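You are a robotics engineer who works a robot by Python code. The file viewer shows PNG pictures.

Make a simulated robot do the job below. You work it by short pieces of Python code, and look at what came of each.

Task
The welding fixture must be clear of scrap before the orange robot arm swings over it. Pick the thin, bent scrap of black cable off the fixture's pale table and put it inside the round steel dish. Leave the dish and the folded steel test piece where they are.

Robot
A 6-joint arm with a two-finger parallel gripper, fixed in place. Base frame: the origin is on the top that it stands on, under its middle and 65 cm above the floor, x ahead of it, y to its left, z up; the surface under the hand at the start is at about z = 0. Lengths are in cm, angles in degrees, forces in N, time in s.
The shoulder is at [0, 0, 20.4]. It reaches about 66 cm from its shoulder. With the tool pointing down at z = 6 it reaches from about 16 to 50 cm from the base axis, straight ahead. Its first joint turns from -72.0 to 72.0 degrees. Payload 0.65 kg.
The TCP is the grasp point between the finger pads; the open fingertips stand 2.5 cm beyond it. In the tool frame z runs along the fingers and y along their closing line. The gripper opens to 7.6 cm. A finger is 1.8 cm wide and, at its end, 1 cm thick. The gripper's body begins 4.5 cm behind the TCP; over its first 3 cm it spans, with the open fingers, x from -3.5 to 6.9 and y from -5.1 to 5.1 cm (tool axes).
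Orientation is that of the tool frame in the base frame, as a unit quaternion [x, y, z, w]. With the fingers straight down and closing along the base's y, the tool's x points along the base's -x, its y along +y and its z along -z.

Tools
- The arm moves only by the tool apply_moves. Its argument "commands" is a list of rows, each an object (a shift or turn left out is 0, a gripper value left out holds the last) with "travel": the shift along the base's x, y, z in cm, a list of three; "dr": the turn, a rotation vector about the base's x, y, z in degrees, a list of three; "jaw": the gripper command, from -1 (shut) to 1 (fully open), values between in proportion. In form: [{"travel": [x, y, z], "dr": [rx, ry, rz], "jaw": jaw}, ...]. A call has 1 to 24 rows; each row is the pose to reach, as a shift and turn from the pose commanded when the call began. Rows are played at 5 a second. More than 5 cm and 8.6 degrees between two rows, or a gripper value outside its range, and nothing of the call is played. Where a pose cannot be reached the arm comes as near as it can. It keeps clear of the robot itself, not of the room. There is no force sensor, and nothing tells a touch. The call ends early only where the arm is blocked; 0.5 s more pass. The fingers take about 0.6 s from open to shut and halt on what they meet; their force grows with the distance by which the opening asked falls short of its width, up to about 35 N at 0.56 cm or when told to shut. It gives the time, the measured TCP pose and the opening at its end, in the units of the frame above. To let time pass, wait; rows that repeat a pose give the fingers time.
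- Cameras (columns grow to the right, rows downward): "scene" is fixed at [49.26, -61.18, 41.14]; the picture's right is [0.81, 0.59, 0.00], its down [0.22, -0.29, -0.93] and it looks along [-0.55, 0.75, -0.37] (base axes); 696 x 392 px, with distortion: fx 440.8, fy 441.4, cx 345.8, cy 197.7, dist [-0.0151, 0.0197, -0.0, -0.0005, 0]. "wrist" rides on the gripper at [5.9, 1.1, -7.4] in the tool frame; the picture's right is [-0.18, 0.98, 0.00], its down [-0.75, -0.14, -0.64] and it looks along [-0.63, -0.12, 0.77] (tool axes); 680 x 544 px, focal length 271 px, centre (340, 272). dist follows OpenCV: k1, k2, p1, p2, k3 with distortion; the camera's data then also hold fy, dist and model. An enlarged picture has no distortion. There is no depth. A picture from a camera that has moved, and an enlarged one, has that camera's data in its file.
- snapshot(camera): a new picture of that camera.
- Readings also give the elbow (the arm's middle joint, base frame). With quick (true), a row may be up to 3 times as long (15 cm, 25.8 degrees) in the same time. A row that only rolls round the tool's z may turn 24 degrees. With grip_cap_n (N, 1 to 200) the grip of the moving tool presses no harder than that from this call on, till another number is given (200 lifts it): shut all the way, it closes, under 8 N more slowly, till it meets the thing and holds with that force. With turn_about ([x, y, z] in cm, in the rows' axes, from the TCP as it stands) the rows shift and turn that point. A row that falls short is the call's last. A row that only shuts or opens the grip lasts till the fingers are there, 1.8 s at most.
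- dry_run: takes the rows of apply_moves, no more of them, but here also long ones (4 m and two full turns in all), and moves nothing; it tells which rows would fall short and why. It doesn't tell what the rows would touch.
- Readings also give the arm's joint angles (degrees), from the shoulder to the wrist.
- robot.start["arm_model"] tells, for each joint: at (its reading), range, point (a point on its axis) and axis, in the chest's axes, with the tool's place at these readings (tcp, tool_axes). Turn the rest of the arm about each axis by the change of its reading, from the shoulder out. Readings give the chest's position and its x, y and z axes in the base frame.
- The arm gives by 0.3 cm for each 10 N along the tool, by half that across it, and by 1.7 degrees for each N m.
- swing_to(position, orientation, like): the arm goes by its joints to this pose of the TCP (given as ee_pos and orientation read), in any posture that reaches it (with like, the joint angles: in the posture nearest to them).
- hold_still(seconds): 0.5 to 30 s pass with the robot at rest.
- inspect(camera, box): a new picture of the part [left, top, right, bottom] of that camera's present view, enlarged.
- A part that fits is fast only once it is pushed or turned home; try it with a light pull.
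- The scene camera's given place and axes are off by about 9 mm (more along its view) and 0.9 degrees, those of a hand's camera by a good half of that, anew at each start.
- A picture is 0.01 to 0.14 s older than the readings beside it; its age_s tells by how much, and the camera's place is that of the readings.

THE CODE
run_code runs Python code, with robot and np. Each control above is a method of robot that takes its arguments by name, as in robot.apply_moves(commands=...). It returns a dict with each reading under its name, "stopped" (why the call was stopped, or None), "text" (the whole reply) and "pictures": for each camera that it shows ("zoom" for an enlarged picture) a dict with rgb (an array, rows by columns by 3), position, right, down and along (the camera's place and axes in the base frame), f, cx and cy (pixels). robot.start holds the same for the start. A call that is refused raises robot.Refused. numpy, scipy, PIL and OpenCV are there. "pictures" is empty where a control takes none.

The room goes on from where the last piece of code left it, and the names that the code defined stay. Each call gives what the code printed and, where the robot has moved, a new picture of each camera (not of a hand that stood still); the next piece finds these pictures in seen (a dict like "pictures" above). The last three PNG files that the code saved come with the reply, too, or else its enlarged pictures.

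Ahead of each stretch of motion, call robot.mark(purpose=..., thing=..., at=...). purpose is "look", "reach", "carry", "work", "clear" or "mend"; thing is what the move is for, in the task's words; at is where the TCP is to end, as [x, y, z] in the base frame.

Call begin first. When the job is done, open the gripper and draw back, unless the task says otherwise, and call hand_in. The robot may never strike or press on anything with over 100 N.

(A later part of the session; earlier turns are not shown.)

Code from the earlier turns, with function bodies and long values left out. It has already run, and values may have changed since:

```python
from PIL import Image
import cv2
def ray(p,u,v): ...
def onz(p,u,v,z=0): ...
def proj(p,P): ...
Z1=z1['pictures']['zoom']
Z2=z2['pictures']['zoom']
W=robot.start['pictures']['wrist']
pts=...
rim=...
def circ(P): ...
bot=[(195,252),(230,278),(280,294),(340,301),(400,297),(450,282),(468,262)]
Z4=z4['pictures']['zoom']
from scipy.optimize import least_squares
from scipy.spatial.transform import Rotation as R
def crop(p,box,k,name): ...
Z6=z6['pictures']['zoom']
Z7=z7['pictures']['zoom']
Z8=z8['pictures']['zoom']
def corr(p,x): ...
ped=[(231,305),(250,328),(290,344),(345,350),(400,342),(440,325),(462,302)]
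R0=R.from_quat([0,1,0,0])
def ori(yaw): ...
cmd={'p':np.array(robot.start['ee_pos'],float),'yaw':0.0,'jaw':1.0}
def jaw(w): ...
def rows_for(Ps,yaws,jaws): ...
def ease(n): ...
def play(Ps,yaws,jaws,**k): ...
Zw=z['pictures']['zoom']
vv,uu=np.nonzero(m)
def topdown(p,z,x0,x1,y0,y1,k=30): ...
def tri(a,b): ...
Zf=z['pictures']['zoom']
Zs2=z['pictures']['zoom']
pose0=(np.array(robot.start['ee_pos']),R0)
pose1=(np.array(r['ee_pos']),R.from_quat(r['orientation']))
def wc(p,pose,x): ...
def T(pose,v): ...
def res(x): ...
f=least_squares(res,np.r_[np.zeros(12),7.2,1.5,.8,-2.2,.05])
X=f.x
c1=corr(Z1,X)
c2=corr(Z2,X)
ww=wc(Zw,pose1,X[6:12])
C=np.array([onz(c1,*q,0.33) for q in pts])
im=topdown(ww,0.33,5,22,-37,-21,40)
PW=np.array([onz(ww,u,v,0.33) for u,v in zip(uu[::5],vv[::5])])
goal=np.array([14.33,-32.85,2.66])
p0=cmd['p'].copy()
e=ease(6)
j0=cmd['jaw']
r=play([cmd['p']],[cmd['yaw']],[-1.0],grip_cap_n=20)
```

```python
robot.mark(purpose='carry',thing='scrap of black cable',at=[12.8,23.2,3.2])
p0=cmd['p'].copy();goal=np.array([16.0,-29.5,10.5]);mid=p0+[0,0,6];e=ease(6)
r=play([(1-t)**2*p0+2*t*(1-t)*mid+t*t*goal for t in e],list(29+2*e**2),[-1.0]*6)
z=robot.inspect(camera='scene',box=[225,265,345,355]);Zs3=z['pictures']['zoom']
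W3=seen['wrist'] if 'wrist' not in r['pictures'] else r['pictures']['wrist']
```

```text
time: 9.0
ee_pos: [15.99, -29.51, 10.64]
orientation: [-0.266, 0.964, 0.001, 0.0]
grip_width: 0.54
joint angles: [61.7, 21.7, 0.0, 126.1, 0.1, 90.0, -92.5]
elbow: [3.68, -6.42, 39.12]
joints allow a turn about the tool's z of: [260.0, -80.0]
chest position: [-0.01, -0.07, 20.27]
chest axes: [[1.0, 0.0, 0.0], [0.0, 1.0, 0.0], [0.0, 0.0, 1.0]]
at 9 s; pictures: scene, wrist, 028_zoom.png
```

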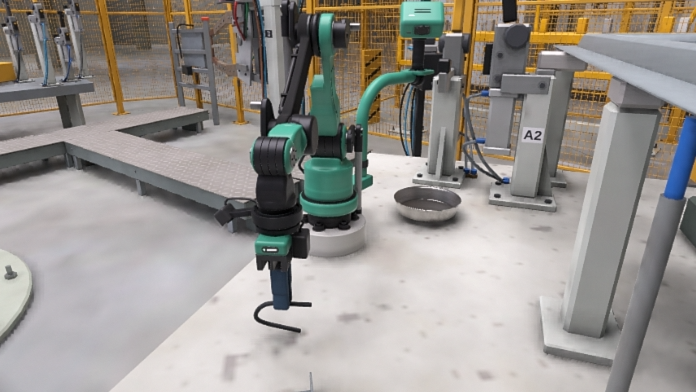

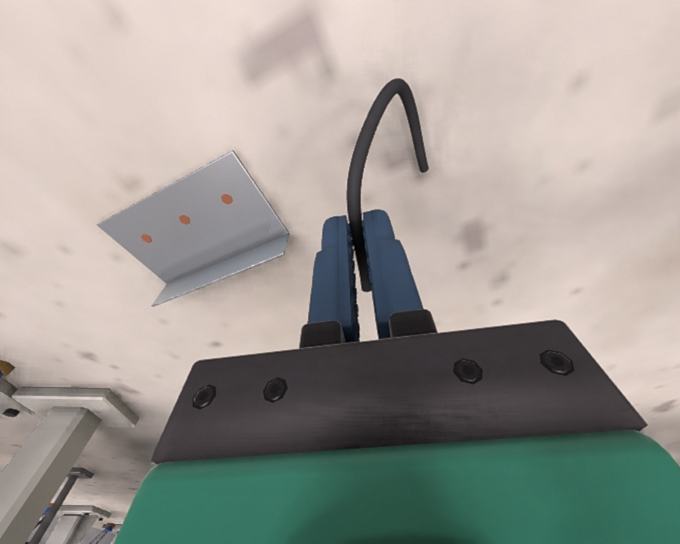

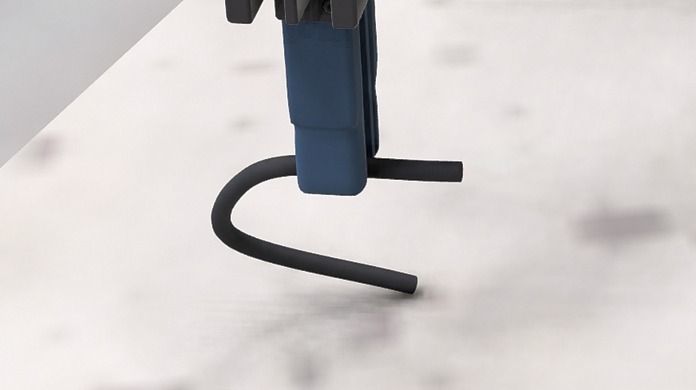

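```python
pose3=(np.array(r['ee_pos']),R.from_quat(r['orientation']))
z=robot.inspect(camera='wrist',box=[280,160,440,288]);Za=z['pictures']['zoom']
z=robot.inspect(camera='wrist',box=[280,65,480,225]);Zb=z['pictures']['zoom']
z=robot.inspect(camera='scene',box=[245,285,320,340]);Zc=z['pictures']['zoom'];print(z['text'])
w3=wc(seen['wrist'],pose3,X[6:12]);s3=corr(Zs3,X)
for a,b in [((415,285),(424,169)),((461,171),(367,289))]:
    p,q=tri(ray(s3,*a),ray(w3,*b));print(p,q,pose3[1].inv().apply((p+q)/2-pose3[0]).round(2))
```

```text
7.07 times; it has an f, cx and cy of its own
[ 14.33 -24.94   0.36] [ 14.35 -24.91   0.38] [-0.93  4.76 10.28]
[ 18.94 -27.71   8.28] [ 18.94 -27.72   8.28] [-3.45  0.02  2.36]
at 9 s; pictures: 030_zoom.png, 031_zoom.png, 032_zoom.png
```

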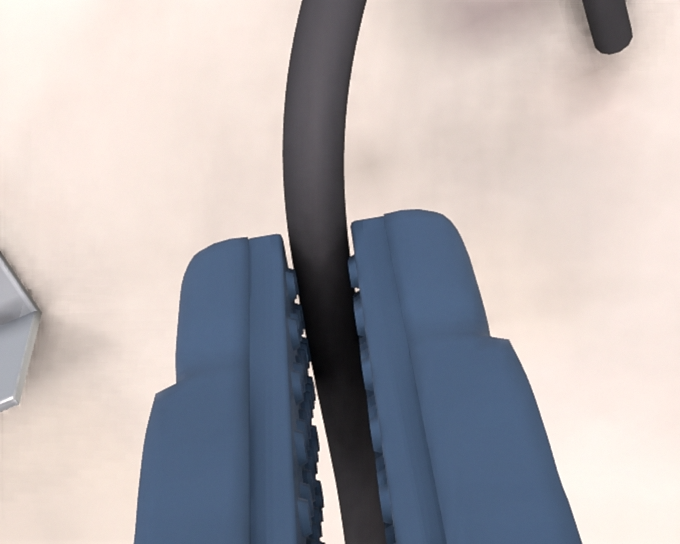

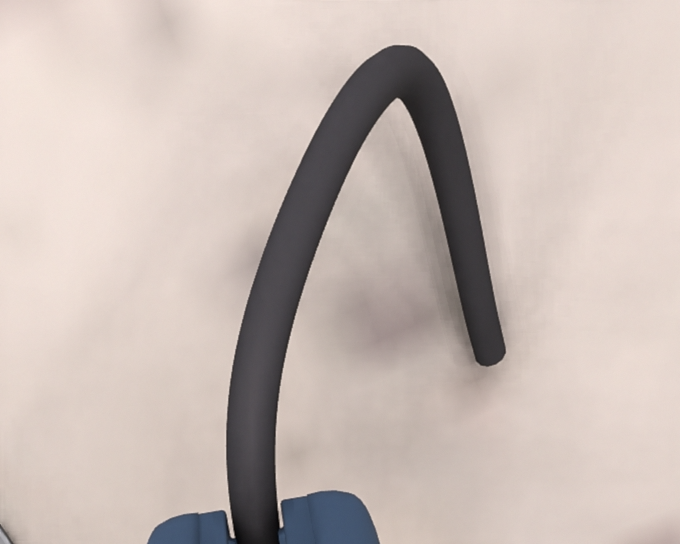

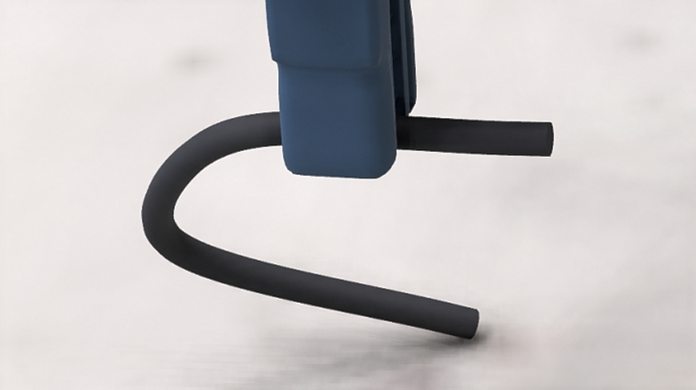

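```python
robot.mark(purpose='carry',thing='scrap of black cable',at=[11.6,24.0,17.5])
p0=cmd['p'].copy();goal=np.array([11.6,24.0,17.5]);n=24;e=ease(n)
r0,t0=np.hypot(*p0[:2]),np.arctan2(p0[1],p0[0]);r1,t1=np.hypot(*goal[:2]),np.arctan2(goal[1],goal[0])
Ps=[]
for i,t in enumerate(e):
    rr=r0+(r1-r0)*t-4*np.sin(np.pi*t);th=t0+(t1-t0)*t
    s_=min(1,(i+1)/9);zz=p0[2]+(goal[2]-p0[2])*np.sin(s_*np.pi/2)
    Ps.append([rr*np.cos(th),rr*np.sin(th),zz])
yaws=list(cmd['yaw']+(60-cmd['yaw'])*e)
print(np.linalg.norm(np.diff(np.vstack([p0,Ps]),axis=0),axis=1).max())
d=robot.dry_run(commands=rows_for(Ps,yaws,[-1]*n));print(d['text'])
if 'every row is in reach' in d['text']:
    r=play(Ps,yaws,[-1.0]*n)
    z=robot.inspect(camera='scene',box=[375,115,515,230]);Zs4=z['pictures']['zoom']
```

```text
3.856362177718328
every row is in reach
time: 14.1
ee_pos: [11.51, 24.02, 17.57]
orientation: [-0.499, 0.867, 0.0, -0.001]
grip_width: 0.54
joint angles: [-64.3, -6.8, 0.0, 107.6, 0.0, 90.0, 4.4]
elbow: [-0.87, -2.42, 40.45]
joints allow a turn about the tool's z of: [160.0, -170.0]
chest position: [-0.01, -0.07, 20.27]
chest axes: [[1.0, 0.0, 0.0], [0.0, 1.0, 0.0], [0.0, 0.0, 1.0]]
at 14 s; pictures: scene, wrist, 035_zoom.png
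```

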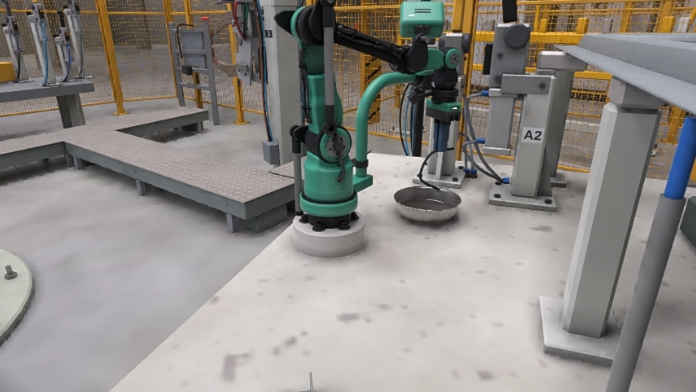

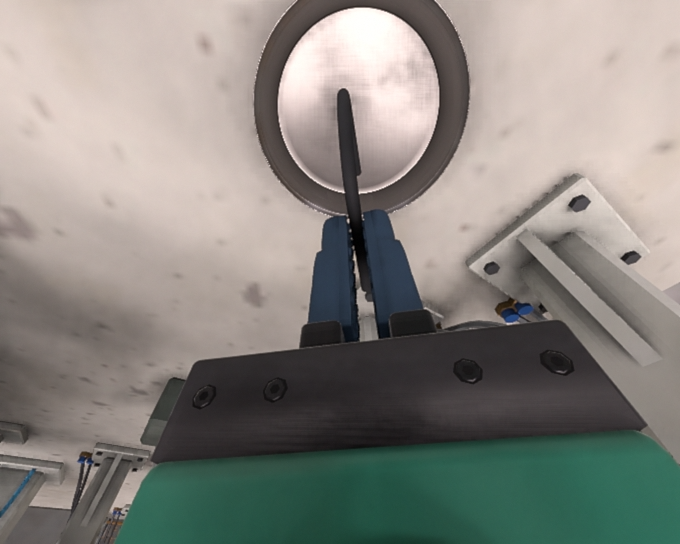

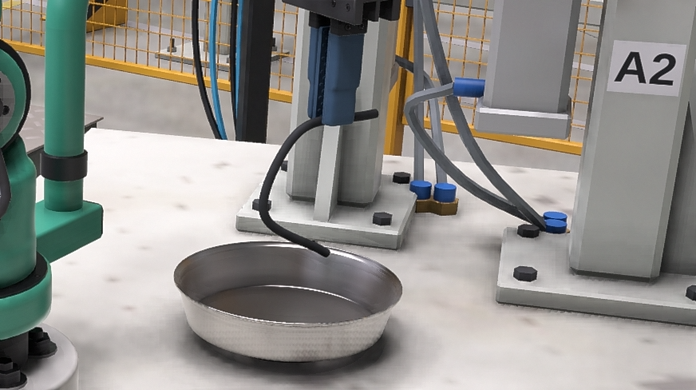

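```python
pose4=(np.array(r['ee_pos']),R.from_quat(r['orientation']))
z=robot.inspect(camera='wrist',box=[220,0,500,224]);Zd=z['pictures']['zoom']
z=robot.inspect(camera='scene',box=[390,135,470,225]);Ze=z['pictures']['zoom']
w4=wc(seen['wrist'],pose4,X[6:12]);s4=corr(Zs4,X)
for a,b in [((327,253),(357,174)),((376,114),(369,298))]:
    p,q=tri(ray(s4,*a),ray(w4,*b));print(p,q,pose4[1].inv().apply((p+q)/2-pose4[0]).round(2))
rimw=[(296,0),(270,32),(257,70),(254,105),(262,150),(285,190),(315,209),(400,207),(430,187),(455,150),(469,100),(466,55),(454,24),(435,0)]
for h in (2.8,3,3.2,3.5): print(h,circ(np.array([onz(w4,*q,h) for q in rimw])),circ(np.array([onz(c2,*q,h) for q in rim])))
flo=[(360,7),(320,20),(290,55),(278,105),(290,155),(320,185),(375,191),(410,171),(433,130),(439,85),(428,43),(400,15)]
for h in (0.2,0.4,0.6):print('floor',h,circ(np.array([onz(w4,*q,h) for q in flo])),circ(np.array([onz(c2,*q,h) for q in [(210,212),(250,198),(300,191),(350,193),(400,202),(440,218),(457,230)]])))
# cable in the pad plane
ny=pose4[1].apply([0,1,0])
for q in [(376,114),(355,117),(320,121),(300,131),(282,155),(268,185),(264,208),(272,226),(295,239),(327,253)]:
    o,d=ray(s4,*q);P=o+d*((pose4[0]-o)@ny)/(d@ny);print(pose4[1].inv().apply(P-pose4[0]).round(2))
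```

```text
[11.63 25.06  5.71] [11.85 25.18  5.79] [-1.09  0.34 11.82]
[13.24 27.27 14.98] [13.62 27.55 15.43] [-3.9   0.04  2.36]
2.8 (array([ 9.96, 23.45]), np.float64(7.84), np.float64(0.067)) (array([ 8.54, 25.81]), np.float64(7.7), np.float64(0.084))
3 (array([ 9.95, 23.41]), np.float64(7.77), np.float64(0.066)) (array([ 8.75, 25.35]), np.float64(7.65), np.float64(0.083))
3.2 (array([ 9.93, 23.37]), np.float64(7.7), np.float64(0.065)) (array([ 8.97, 24.88]), np.float64(7.61), np.float64(0.083))
3.5 (array([ 9.91, 23.3 ]), np.float64(7.59), np.float64(0.065)) (array([ 9.29, 24.19]), np.float64(7.55), np.float64(0.082))
floor 0.2 (array([ 9.93, 23.44]), np.float64(6.56), np.float64(0.07)) (array([ 9.04, 25.05]), np.float64(6.46), np.float64(0.056))
floor 0.4 (array([ 9.92, 23.4 ]), np.float64(6.51), np.float64(0.07)) (array([ 9.24, 24.62]), np.float64(6.43), np.float64(0.055))
floor 0.6 (array([ 9.9 , 23.37]), np.float64(6.46), np.float64(0.069)) (array([ 9.44, 24.19]), np.float64(6.4), np.float64(0.055))
[-3.58  0.    2.54]
[-1.95  0.    2.56]
[0.72 0.   2.53]
[2.18 0.   3.02]
[3.41 0.   4.45]
[4.3  0.   6.32]
[4.48 0.   7.83]
[3.78 0.   9.15]
[ 1.93  0.   10.31]
[-0.68  0.   11.68]
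at 14 s; pictures: 037_zoom.png, 038_zoom.png
```

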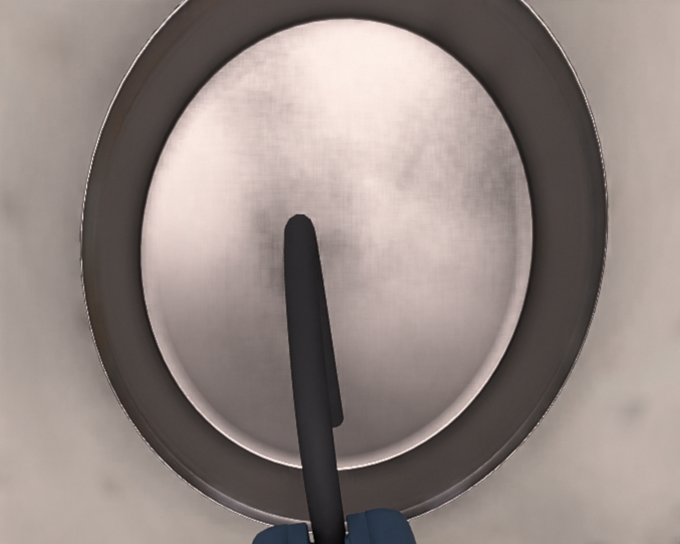

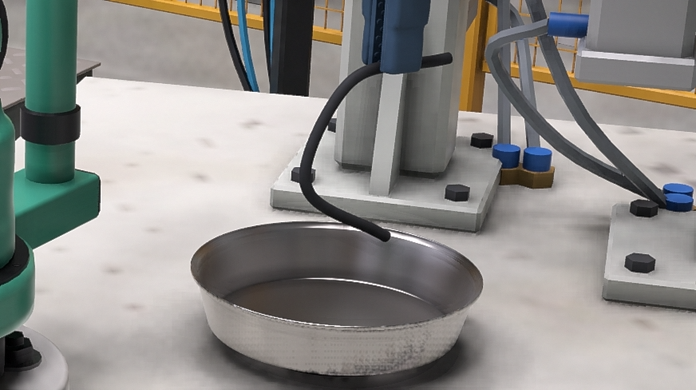

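```python
W4=seen['wrist']
z=robot.inspect(camera='scene',box=[420,135,470,163]);Zg=z['pictures']['zoom']
z=robot.inspect(camera='scene',box=[388,182,468,228]);Zh=z['pictures']['zoom']
Image.fromarray(Zg['rgb']).save('g.png')
Image.fromarray((255*(Zh['rgb']/255.)**0.55).astype(np.uint8)).save('h.png')
print(Zg['f'],Zh['f'])
for y in (-1.2,-.27,.27,1.2):
    print(y,[np.round(proj(corr(Zg,X),T(pose4,[x,y,2.5]))) for x in (-.85,.85)])
```

```text
6118.0 3726.9
-1.2 [array([366., 224.]), array([273., 236.])]
-0.27 [array([330., 209.]), array([238., 221.])]
0.27 [array([310., 201.]), array([218., 213.])]
1.2 [array([275., 186.]), array([184., 198.])]
at 14 s; pictures: g.png, h.png
```

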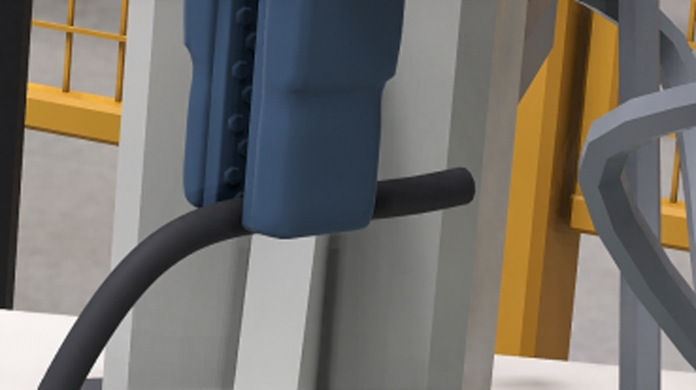

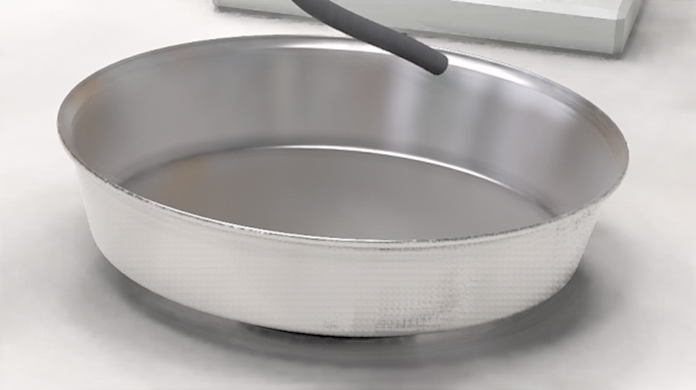

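```python
D=np.array([9.88,23.4,0]);psi=60
yh=ori(psi).apply([0,1,0]);xh=ori(psi).apply([1,0,0]);zh=np.array([0,0,1.])
def leanR(a): return R.from_rotvec(np.radians(a)*np.cross(-zh,yh))*ori(psi)
print(leanR(28).apply([0,0,1]),yh)
cmd['R']=ori(cmd['yaw'])
def tcp_for(y,z,a,x=0.3): return D+x*xh+y*yh+z*zh-leanR(a).apply([0,0,2.4])
def rows2(Ps,Rs,js): return [dict(travel=[float(a) for a in P-cmd['p']],dr=[float(a) for a in (Q*cmd['R'].inv()).as_rotvec(degrees=True)],jaw=float(j)) for P,Q,j in zip(Ps,Rs,js)]
def play2(Ps,Rs,js,**k):
    r=robot.apply_moves(commands=rows2(Ps,Rs,js),**k);cmd.update(p=np.array(Ps[-1]),R=Rs[-1],jaw=js[-1]);print(r['text']);return r
goal=tcp_for(0.1,11.1,28)+[0.06,0,-0.05];print(goal)
e=ease(8);p0=cmd['p'].copy()
Ps=[p0+(goal-p0)*t for t in e];Rs=[leanR(28*t) for t in e]
d=robot.dry_run(commands=rows2(Ps+[tcp_for(-4.1,1.5,0)],Rs+[leanR(0)],[-1]*9));print(d['text'])
if 'every row is in reach' in d['text']:
    robot.mark(purpose='carry',thing='scrap of black cable',at=[float(a) for a in tcp_for(-4.1,1.5,0).round(1)])
    r=play2(Ps,Rs,[-1]*8)
    z=robot.inspect(camera='scene',box=[380,140,490,228]);Zi=z['pictures']['zoom']
```

```text
[-0.4065743   0.23473578 -0.88294759] [-0.8660254  0.5        0.       ]
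[10.67917578 22.6268265  13.16907422]
every row is in reach
time: 16.0
ee_pos: [10.81, 22.73, 13.06]
orientation: [-0.484, 0.841, 0.209, -0.121]
grip_width: 0.54
joint angles: [-47.0, 0.3, 0.0, 128.9, 27.3, 96.0, -11.4]
elbow: [0.32, -0.19, 40.14]
joints allow a turn about the tool's z of: [180.0, -160.0]
chest position: [-0.01, -0.07, 20.27]
chest axes: [[1.0, 0.0, 0.0], [0.0, 1.0, 0.0], [0.0, 0.0, 1.0]]
at 16 s; pictures: scene, wrist, 043_zoom.png
```

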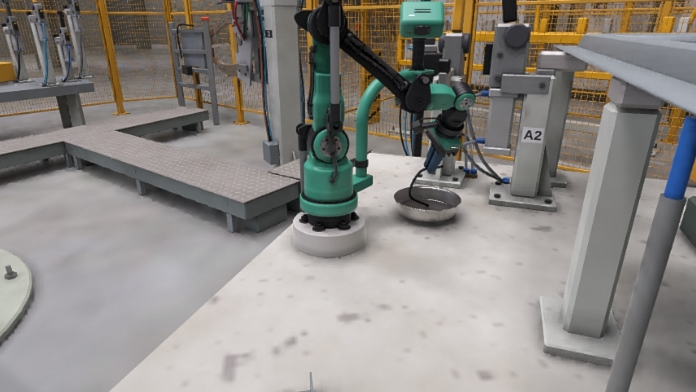

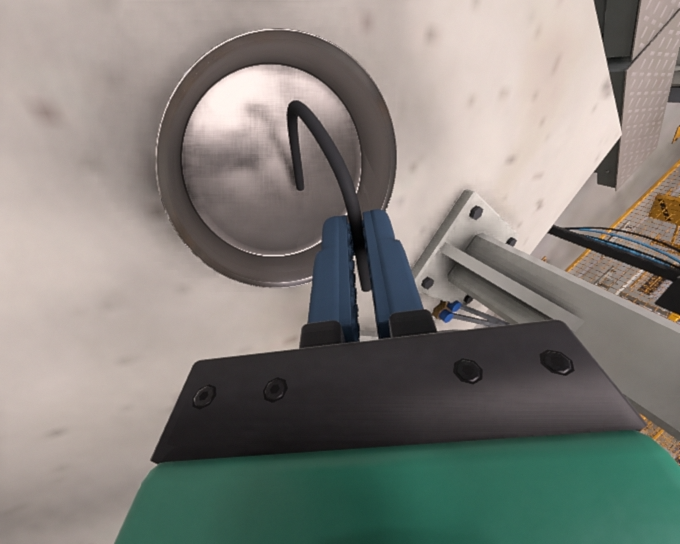

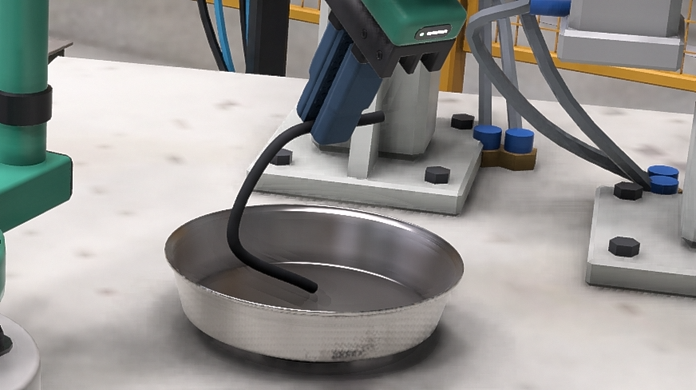

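```python
pose5=(np.array(r['ee_pos']),R.from_quat(r['orientation']))
W5=seen['wrist'];w5=wc(W5,pose5,X[6:12]);s5=corr(Zi,X)
def dco(P): return np.array([(P-D)@xh,(P-D)@yh,P[2]]).round(2)
for a,b in [((315,289),(300,187)),((382,117),(366,289))]:
    p,q=tri(ray(s5,*a),ray(w5,*b));print(p,q,dco((p+q)/2),pose5[1].inv().apply((p+q)/2-pose5[0]).round(2))
print('leg',dco(T(pose5,[0,0,2.4])))
rim5=[(275,28),(220,45),(178,85),(157,145),(170,220),(210,268),(265,287),(385,208),(397,150),(382,88),(340,44)]
for h in (3.5,3.9,4.2): print(h,circ(np.array([onz(w5,*q,h) for q in rim5])),circ(np.array([onz(w4,*q,h) for q in rimw])))
z=robot.inspect(camera='wrist',box=[150,20,410,300]);Zj=z['pictures']['zoom']
z=robot.inspect(camera='scene',box=[398,175,458,215])
```

```text
[ 9.52 24.28  1.64] [ 9.7  24.38  1.68] [-0.67  0.7   1.66] [-0.79 -3.72 10.93]
[11.55 26.26 10.85] [11.68 26.36 10.98] [-3.39 -0.05 10.92] [-3.5  -0.03  2.41]
leg [ 0.12 -0.02 10.94]
3.5 (array([ 9.76, 23.5 ]), np.float64(7.7), np.float64(0.096)) (array([ 9.91, 23.3 ]), np.float64(7.59), np.float64(0.065))
3.9 (array([ 9.78, 23.31]), np.float64(7.51), np.float64(0.094)) (array([ 9.88, 23.22]), np.float64(7.45), np.float64(0.063))
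4.2 (array([ 9.8 , 23.17]), np.float64(7.38), np.float64(0.092)) (array([ 9.85, 23.16]), np.float64(7.35), np.float64(0.062))
at 17 s; pictures: 045_zoom.png, 046_zoom.png
```

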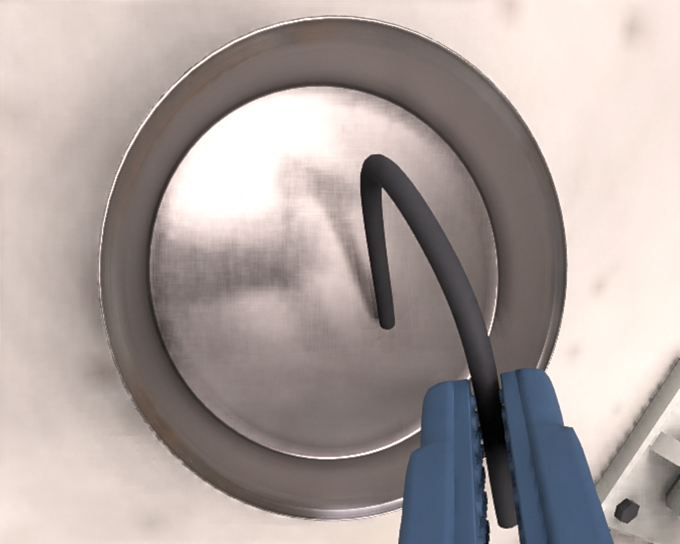

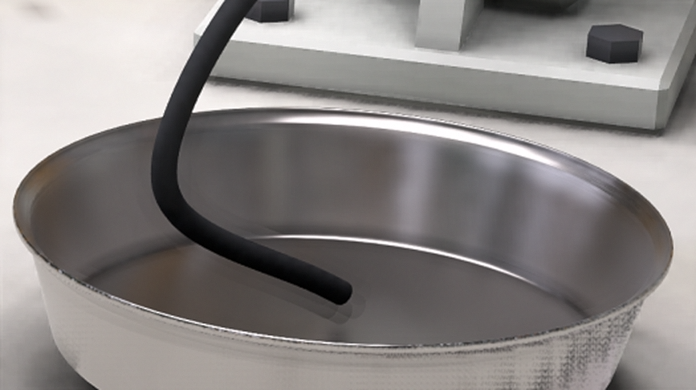

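```python
off=np.array([0.0,0,-0.03])
way=[(0.7,11.1,28),(2.0,11.1,28),(3.3,11.05,28),(3.9,10.95,28),(3.8,10.7,27.5)]
for ph in (11,19,28,37,46,53,57):
    way.append((4.7-9.3*np.sin(np.radians(ph)),1.33+9.3*np.cos(np.radians(ph)),28*(1-ph/85)))
Ps=[tcp_for(*w)+off for w in way];Rs=[leanR(w[2]) for w in way]
d=robot.dry_run(commands=rows2(Ps,Rs,[-1]*len(Ps)));print(d['text'],np.round(way,1))
if 'every row is in reach' in d['text']:
    r=play2(Ps,Rs,[-1]*len(Ps))
    z=robot.inspect(camera='scene',box=[385,160,475,228]);Zk=z['pictures']['zoom']
```

```text
every row is in reach [[ 0.7 11.1 28. ]
 [ 2.  11.1 28. ]
 [ 3.3 11.  28. ]
 [ 3.9 11.  28. ]
 [ 3.8 10.7 27.5]
 [ 2.9 10.5 24.4]
 [ 1.7 10.1 21.7]
 [ 0.3  9.5 18.8]
 [-0.9  8.8 15.8]
 [-2.   7.8 12.8]
 [-2.7  6.9 10.5]
 [-3.1  6.4  9.2]]
time: 19.5
ee_pos: [12.9, 21.42, 8.76]
orientation: [-0.498, 0.864, 0.068, -0.041]
grip_width: 0.54
joint angles: [-53.0, 6.1, 0.0, 139.1, 9.0, 91.2, -6.9]
elbow: [1.2, 1.7, 40.38]
joints allow a turn about the tool's z of: [180.0, -160.0]
chest position: [-0.01, -0.07, 20.27]
chest axes: [[1.0, 0.0, 0.0], [0.0, 1.0, 0.0], [0.0, 0.0, 1.0]]
at 19 s; pictures: scene, wrist, 049_zoom.png
```

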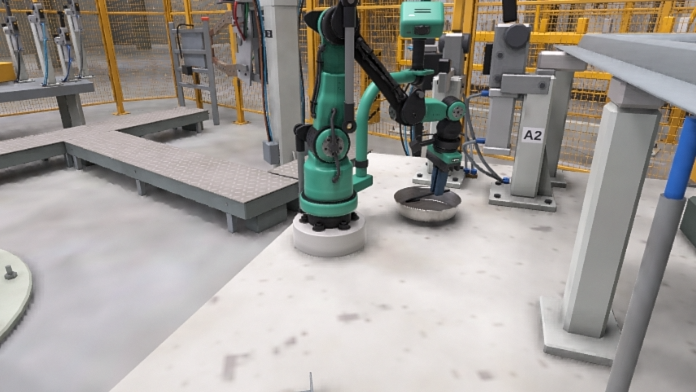

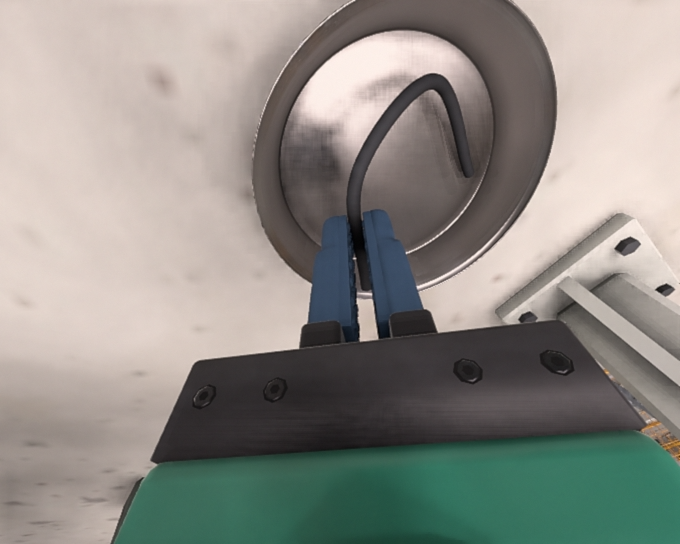

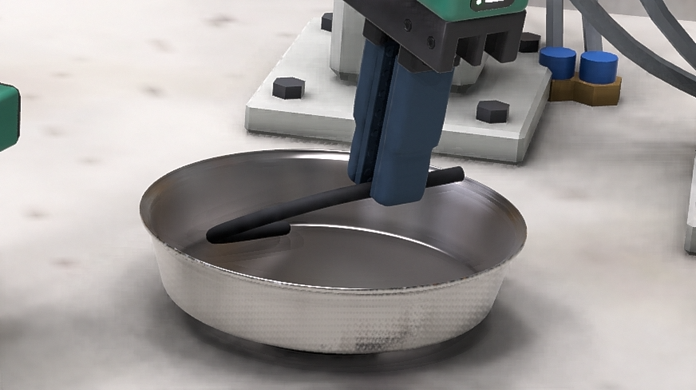

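```python
pose6=(np.array(r['ee_pos']),R.from_quat(r['orientation']))
W6=seen['wrist'];w6=wc(W6,pose6,X[6:12]);s6=corr(Zk,X)
for a,b in [((289,228),(468,175)),((462,174),(365,289))]:
    p,q=tri(ray(s6,*a),ray(w6,*b));print(p,q,dco((p+q)/2),pose6[1].inv().apply((p+q)/2-pose6[0]).round(2))
L=T(pose6,[0,0,2.4]);print('leg',dco(L))
for h in (1.1,1.3,1.5): P=onz(w6,468,175,h);print(h,dco(P),np.linalg.norm((dco(P)-dco(L))[1:]))
rim6=[(352,0),(300,42),(265,100),(252,165),(266,235),(300,280),(440,280),(490,249),(535,185),(557,105),(545,40),(512,0)]
flo6=[(398,30),(350,43),(305,85),(280,160),(295,220),(420,245),(462,210),(488,160),(494,115),(480,66),(445,38)]
for h in (3.7,3.9,4.1): print(h,circ(np.array([onz(w6,*q,h) for q in rim6])),circ(np.array([onz(w4,*q,h) for q in rimw])))
for h in (.6,.8,1,1.2,1.4): print('floor',h,circ(np.array([onz(w6,*q,h) for q in flo6])),circ(np.array([onz(w4,*q,h) for q in flo])))
```

```text
[ 6.45 26.34  1.59] [ 6.45 26.34  1.59] [-0.83  4.44  1.59] [-1.05  6.81  8.35]
[14.44 24.5   6.33] [14.46 24.52  6.35] [-3.25 -3.4   6.34] [-3.46 -0.18  2.41]
leg [ 0.21 -3.23  6.39]
1.1 [-1.07  4.74  1.1 ] 9.565824585470926
1.3 [-0.97  4.62  1.3 ] 9.355778962758793
1.5 [-0.87  4.5   1.5 ] 9.146857383823146
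3.7 (array([ 9.89, 23.11]), np.float64(7.57), np.float64(0.116)) (array([ 9.89, 23.26]), np.float64(7.52), np.float64(0.064))
3.9 (array([ 9.9 , 22.99]), np.float64(7.45), np.float64(0.115)) (array([ 9.88, 23.22]), np.float64(7.45), np.float64(0.063))
4.1 (array([ 9.91, 22.87]), np.float64(7.33), np.float64(0.113)) (array([ 9.86, 23.18]), np.float64(7.39), np.float64(0.063))
floor 0.6 (array([ 9.82, 23.18]), np.float64(6.41), np.float64(0.065)) (array([ 9.9 , 23.37]), np.float64(6.46), np.float64(0.069))
floor 0.8 (array([ 9.83, 23.08]), np.float64(6.33), np.float64(0.064)) (array([ 9.89, 23.33]), np.float64(6.41), np.float64(0.069))
floor 1 (array([ 9.84, 22.99]), np.float64(6.25), np.float64(0.063)) (array([ 9.88, 23.29]), np.float64(6.36), np.float64(0.068))
floor 1.2 (array([ 9.85, 22.89]), np.float64(6.17), np.float64(0.062)) (array([ 9.86, 23.26]), np.float64(6.3), np.float64(0.067))
floor 1.4 (array([ 9.85, 22.79]), np.float64(6.08), np.float64(0.061)) (array([ 9.85, 23.22]), np.float64(6.25), np.float64(0.067))
at 19 s; pictures: none, as the robot has not moved
```

```python
way=[(-3.3,6.0,8.3,.33),(-3.65,5.1,6.3,.4),(-3.95,3.9,3.8,.48),(-4.1,2.8,1.6,.55),(-4.15,2.0,0.3,.6),(-4.15,1.7,0,.6)]
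Ps=[tcp_for(*w)+off for w in way];Rs=[leanR(w[2]) for w in way]
robot.mark(purpose='carry',thing='scrap of black cable',at=[float(a) for a in Ps[-1].round(1)])
r=play2(Ps,Rs,[-1]*len(Ps))
z=robot.inspect(camera='scene',box=[385,160,475,228])
```

```text
time: 21.1
ee_pos: [13.21, 20.95, 4.12]
orientation: [-0.499, 0.866, 0.0, -0.001]
grip_width: 0.54
joint angles: [-57.7, 20.2, 0.0, 157.1, 0.0, 90.1, -2.3]
elbow: [4.13, 5.61, 39.22]
joints allow a turn about the tool's z of: [170.0, -170.0]
chest position: [-0.01, -0.07, 20.27]
chest axes: [[1.0, 0.0, 0.0], [0.0, 1.0, 0.0], [0.0, 0.0, 1.0]]
at 21 s; pictures: scene, wrist, 052_zoom.png
```

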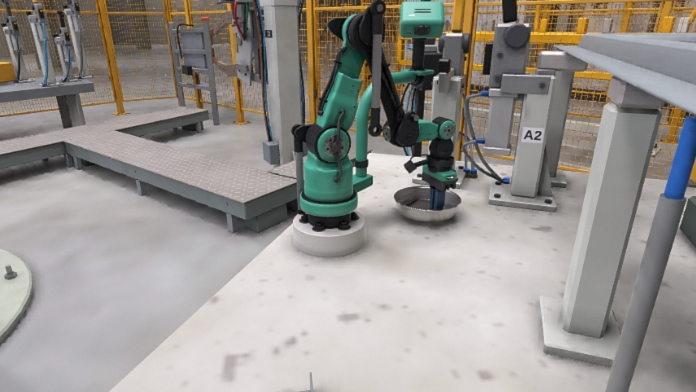

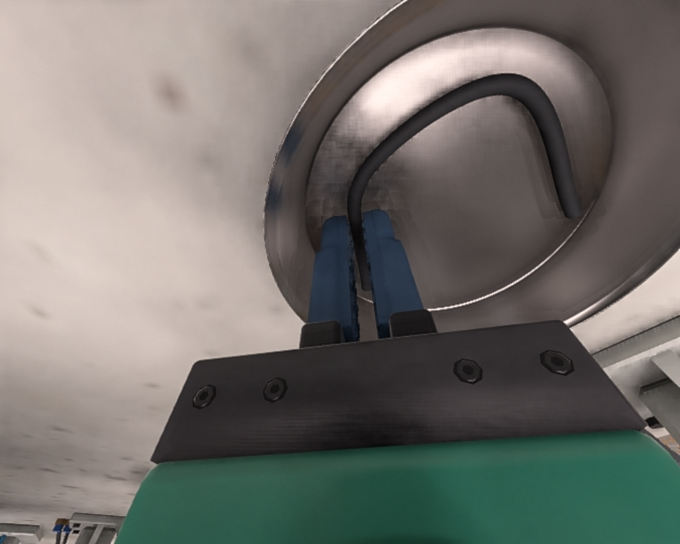

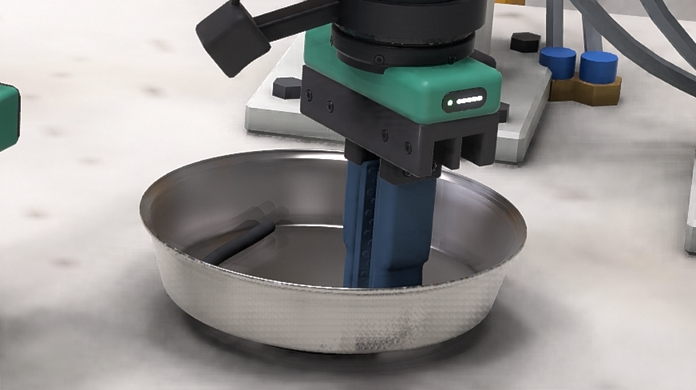

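```python
p0=cmd['p'].copy();end=p0+np.array([4.0,-3.5,14])
robot.mark(purpose='clear',thing='scrap of black cable',at=[float(a) for a in end.round(1)])
r=play2([p0],[cmd['R']],[jaw(1.4)])
if r['grip_width']>1.0:
    dz=[(0,0,.6),(0,0,2.0),(0,0,4.2),(.4,-.35,7),(1.4,-1.2,9.8),(2.7,-2.4,12.1),(3.7,-3.2,13.5),(4,-3.5,14)]
    ws=[1.4,1.4,1.4,2.5,4.5,6.5,7.6,7.6]
    r=play2([p0+np.array(a) for a in dz],[cmd['R']]*8,[jaw(w) for w in ws])
z=robot.inspect(camera='scene',box=[385,160,475,228])
```

```text
time: 21.8
ee_pos: [13.21, 20.95, 4.12]
orientation: [-0.499, 0.866, 0.0, -0.001]
grip_width: 1.43
joint angles: [-57.6, 20.3, 0.0, 157.1, 0.0, 90.1, -2.3]
elbow: [3.85, 5.76, 39.15]
joints allow a turn about the tool's z of: [170.0, -170.0]
chest position: [-0.01, -0.07, 20.27]
chest axes: [[1.0, 0.0, 0.0], [0.0, 1.0, 0.0], [0.0, 0.0, 1.0]]
time: 23.8
ee_pos: [17.27, 17.33, 18.15]
orientation: [-0.501, 0.866, 0.001, -0.002]
grip_width: 7.57
joint angles: [-45.1, -14.1, 0.0, 104.7, 0.1, 90.2, -14.9]
elbow: [-3.23, -3.38, 40.1]
joints allow a turn about the tool's z of: [180.0, -150.0]
chest position: [-0.01, -0.07, 20.27]
chest axes: [[1.0, 0.0, 0.0], [0.0, 1.0, 0.0], [0.0, 0.0, 1.0]]
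at 24 s; pictures: scene, wrist, 056_zoom.png
```

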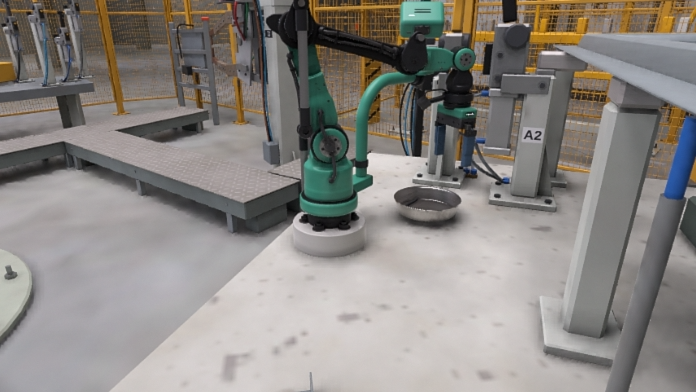

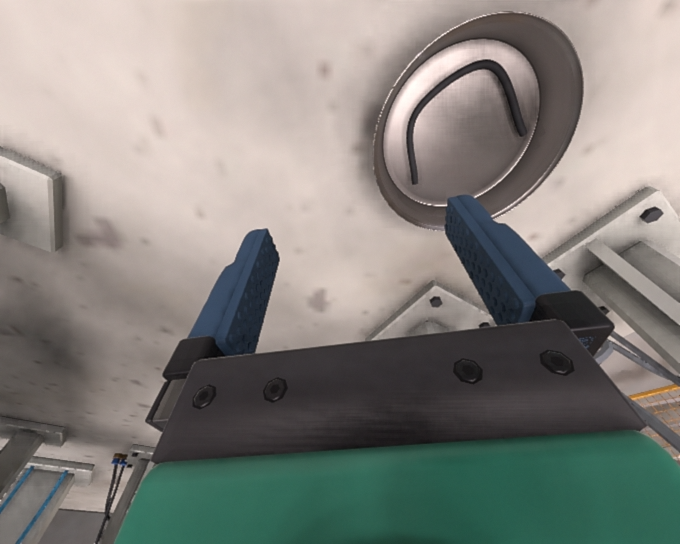

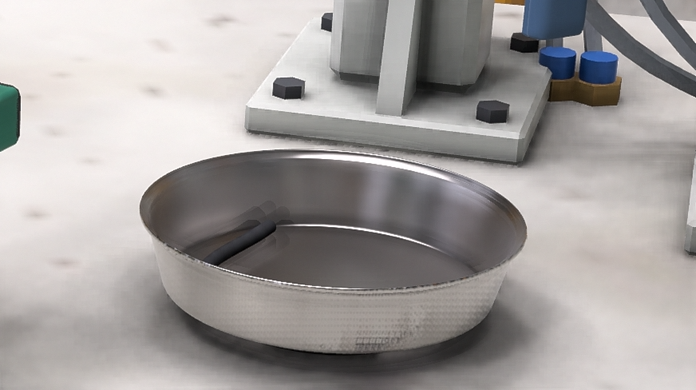

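```python
a=robot.inspect(camera='scene',box=[210,290,350,392])['pictures']['zoom']
b=robot.inspect(camera='scene',box=[370,160,490,240])['pictures']['zoom']
Image.fromarray(np.vstack([np.hstack([Z1['rgb'],a['rgb']]),np.hstack([Z2['rgb'],b['rgb']])])).save('cmp.png')
```

```text
at 24 s; pictures: cmp.png
```

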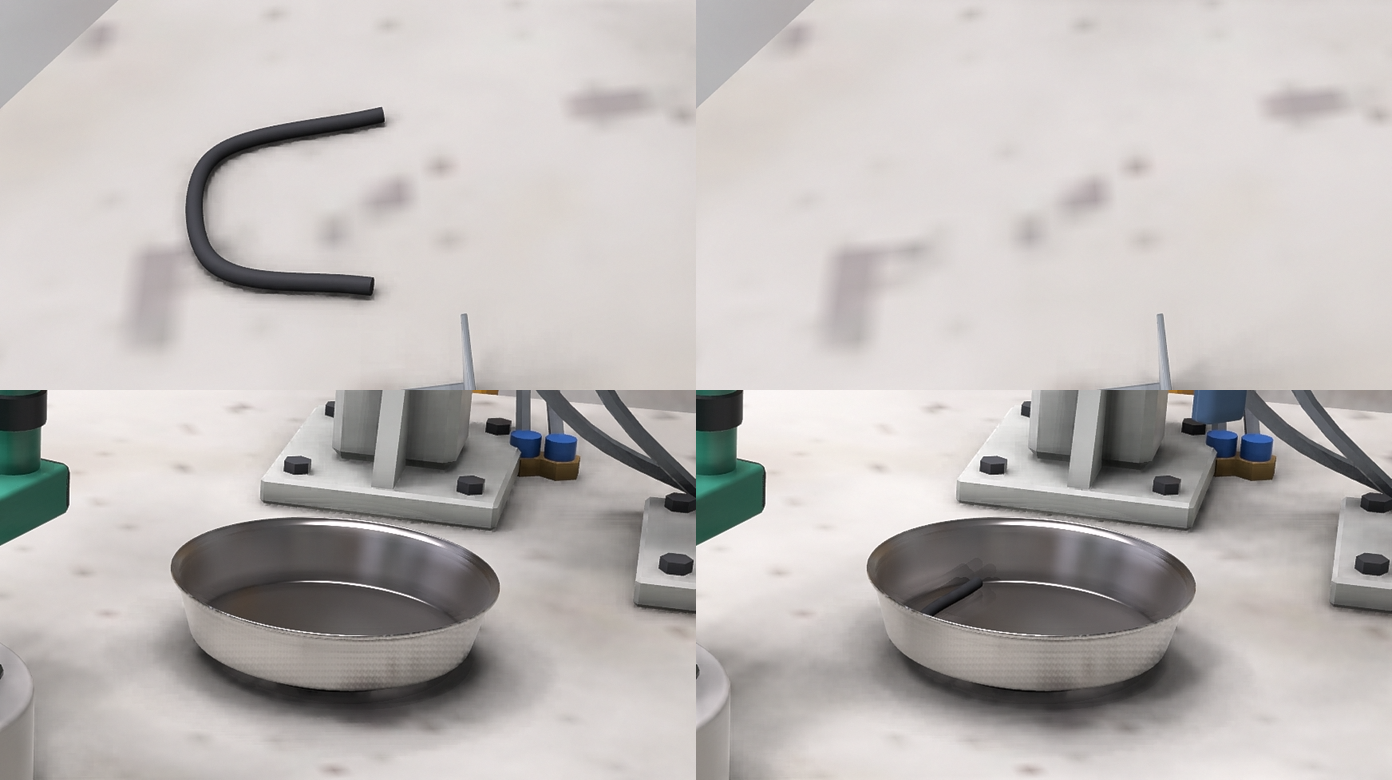

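Request:
hand_in()

```text
Handed in.
```

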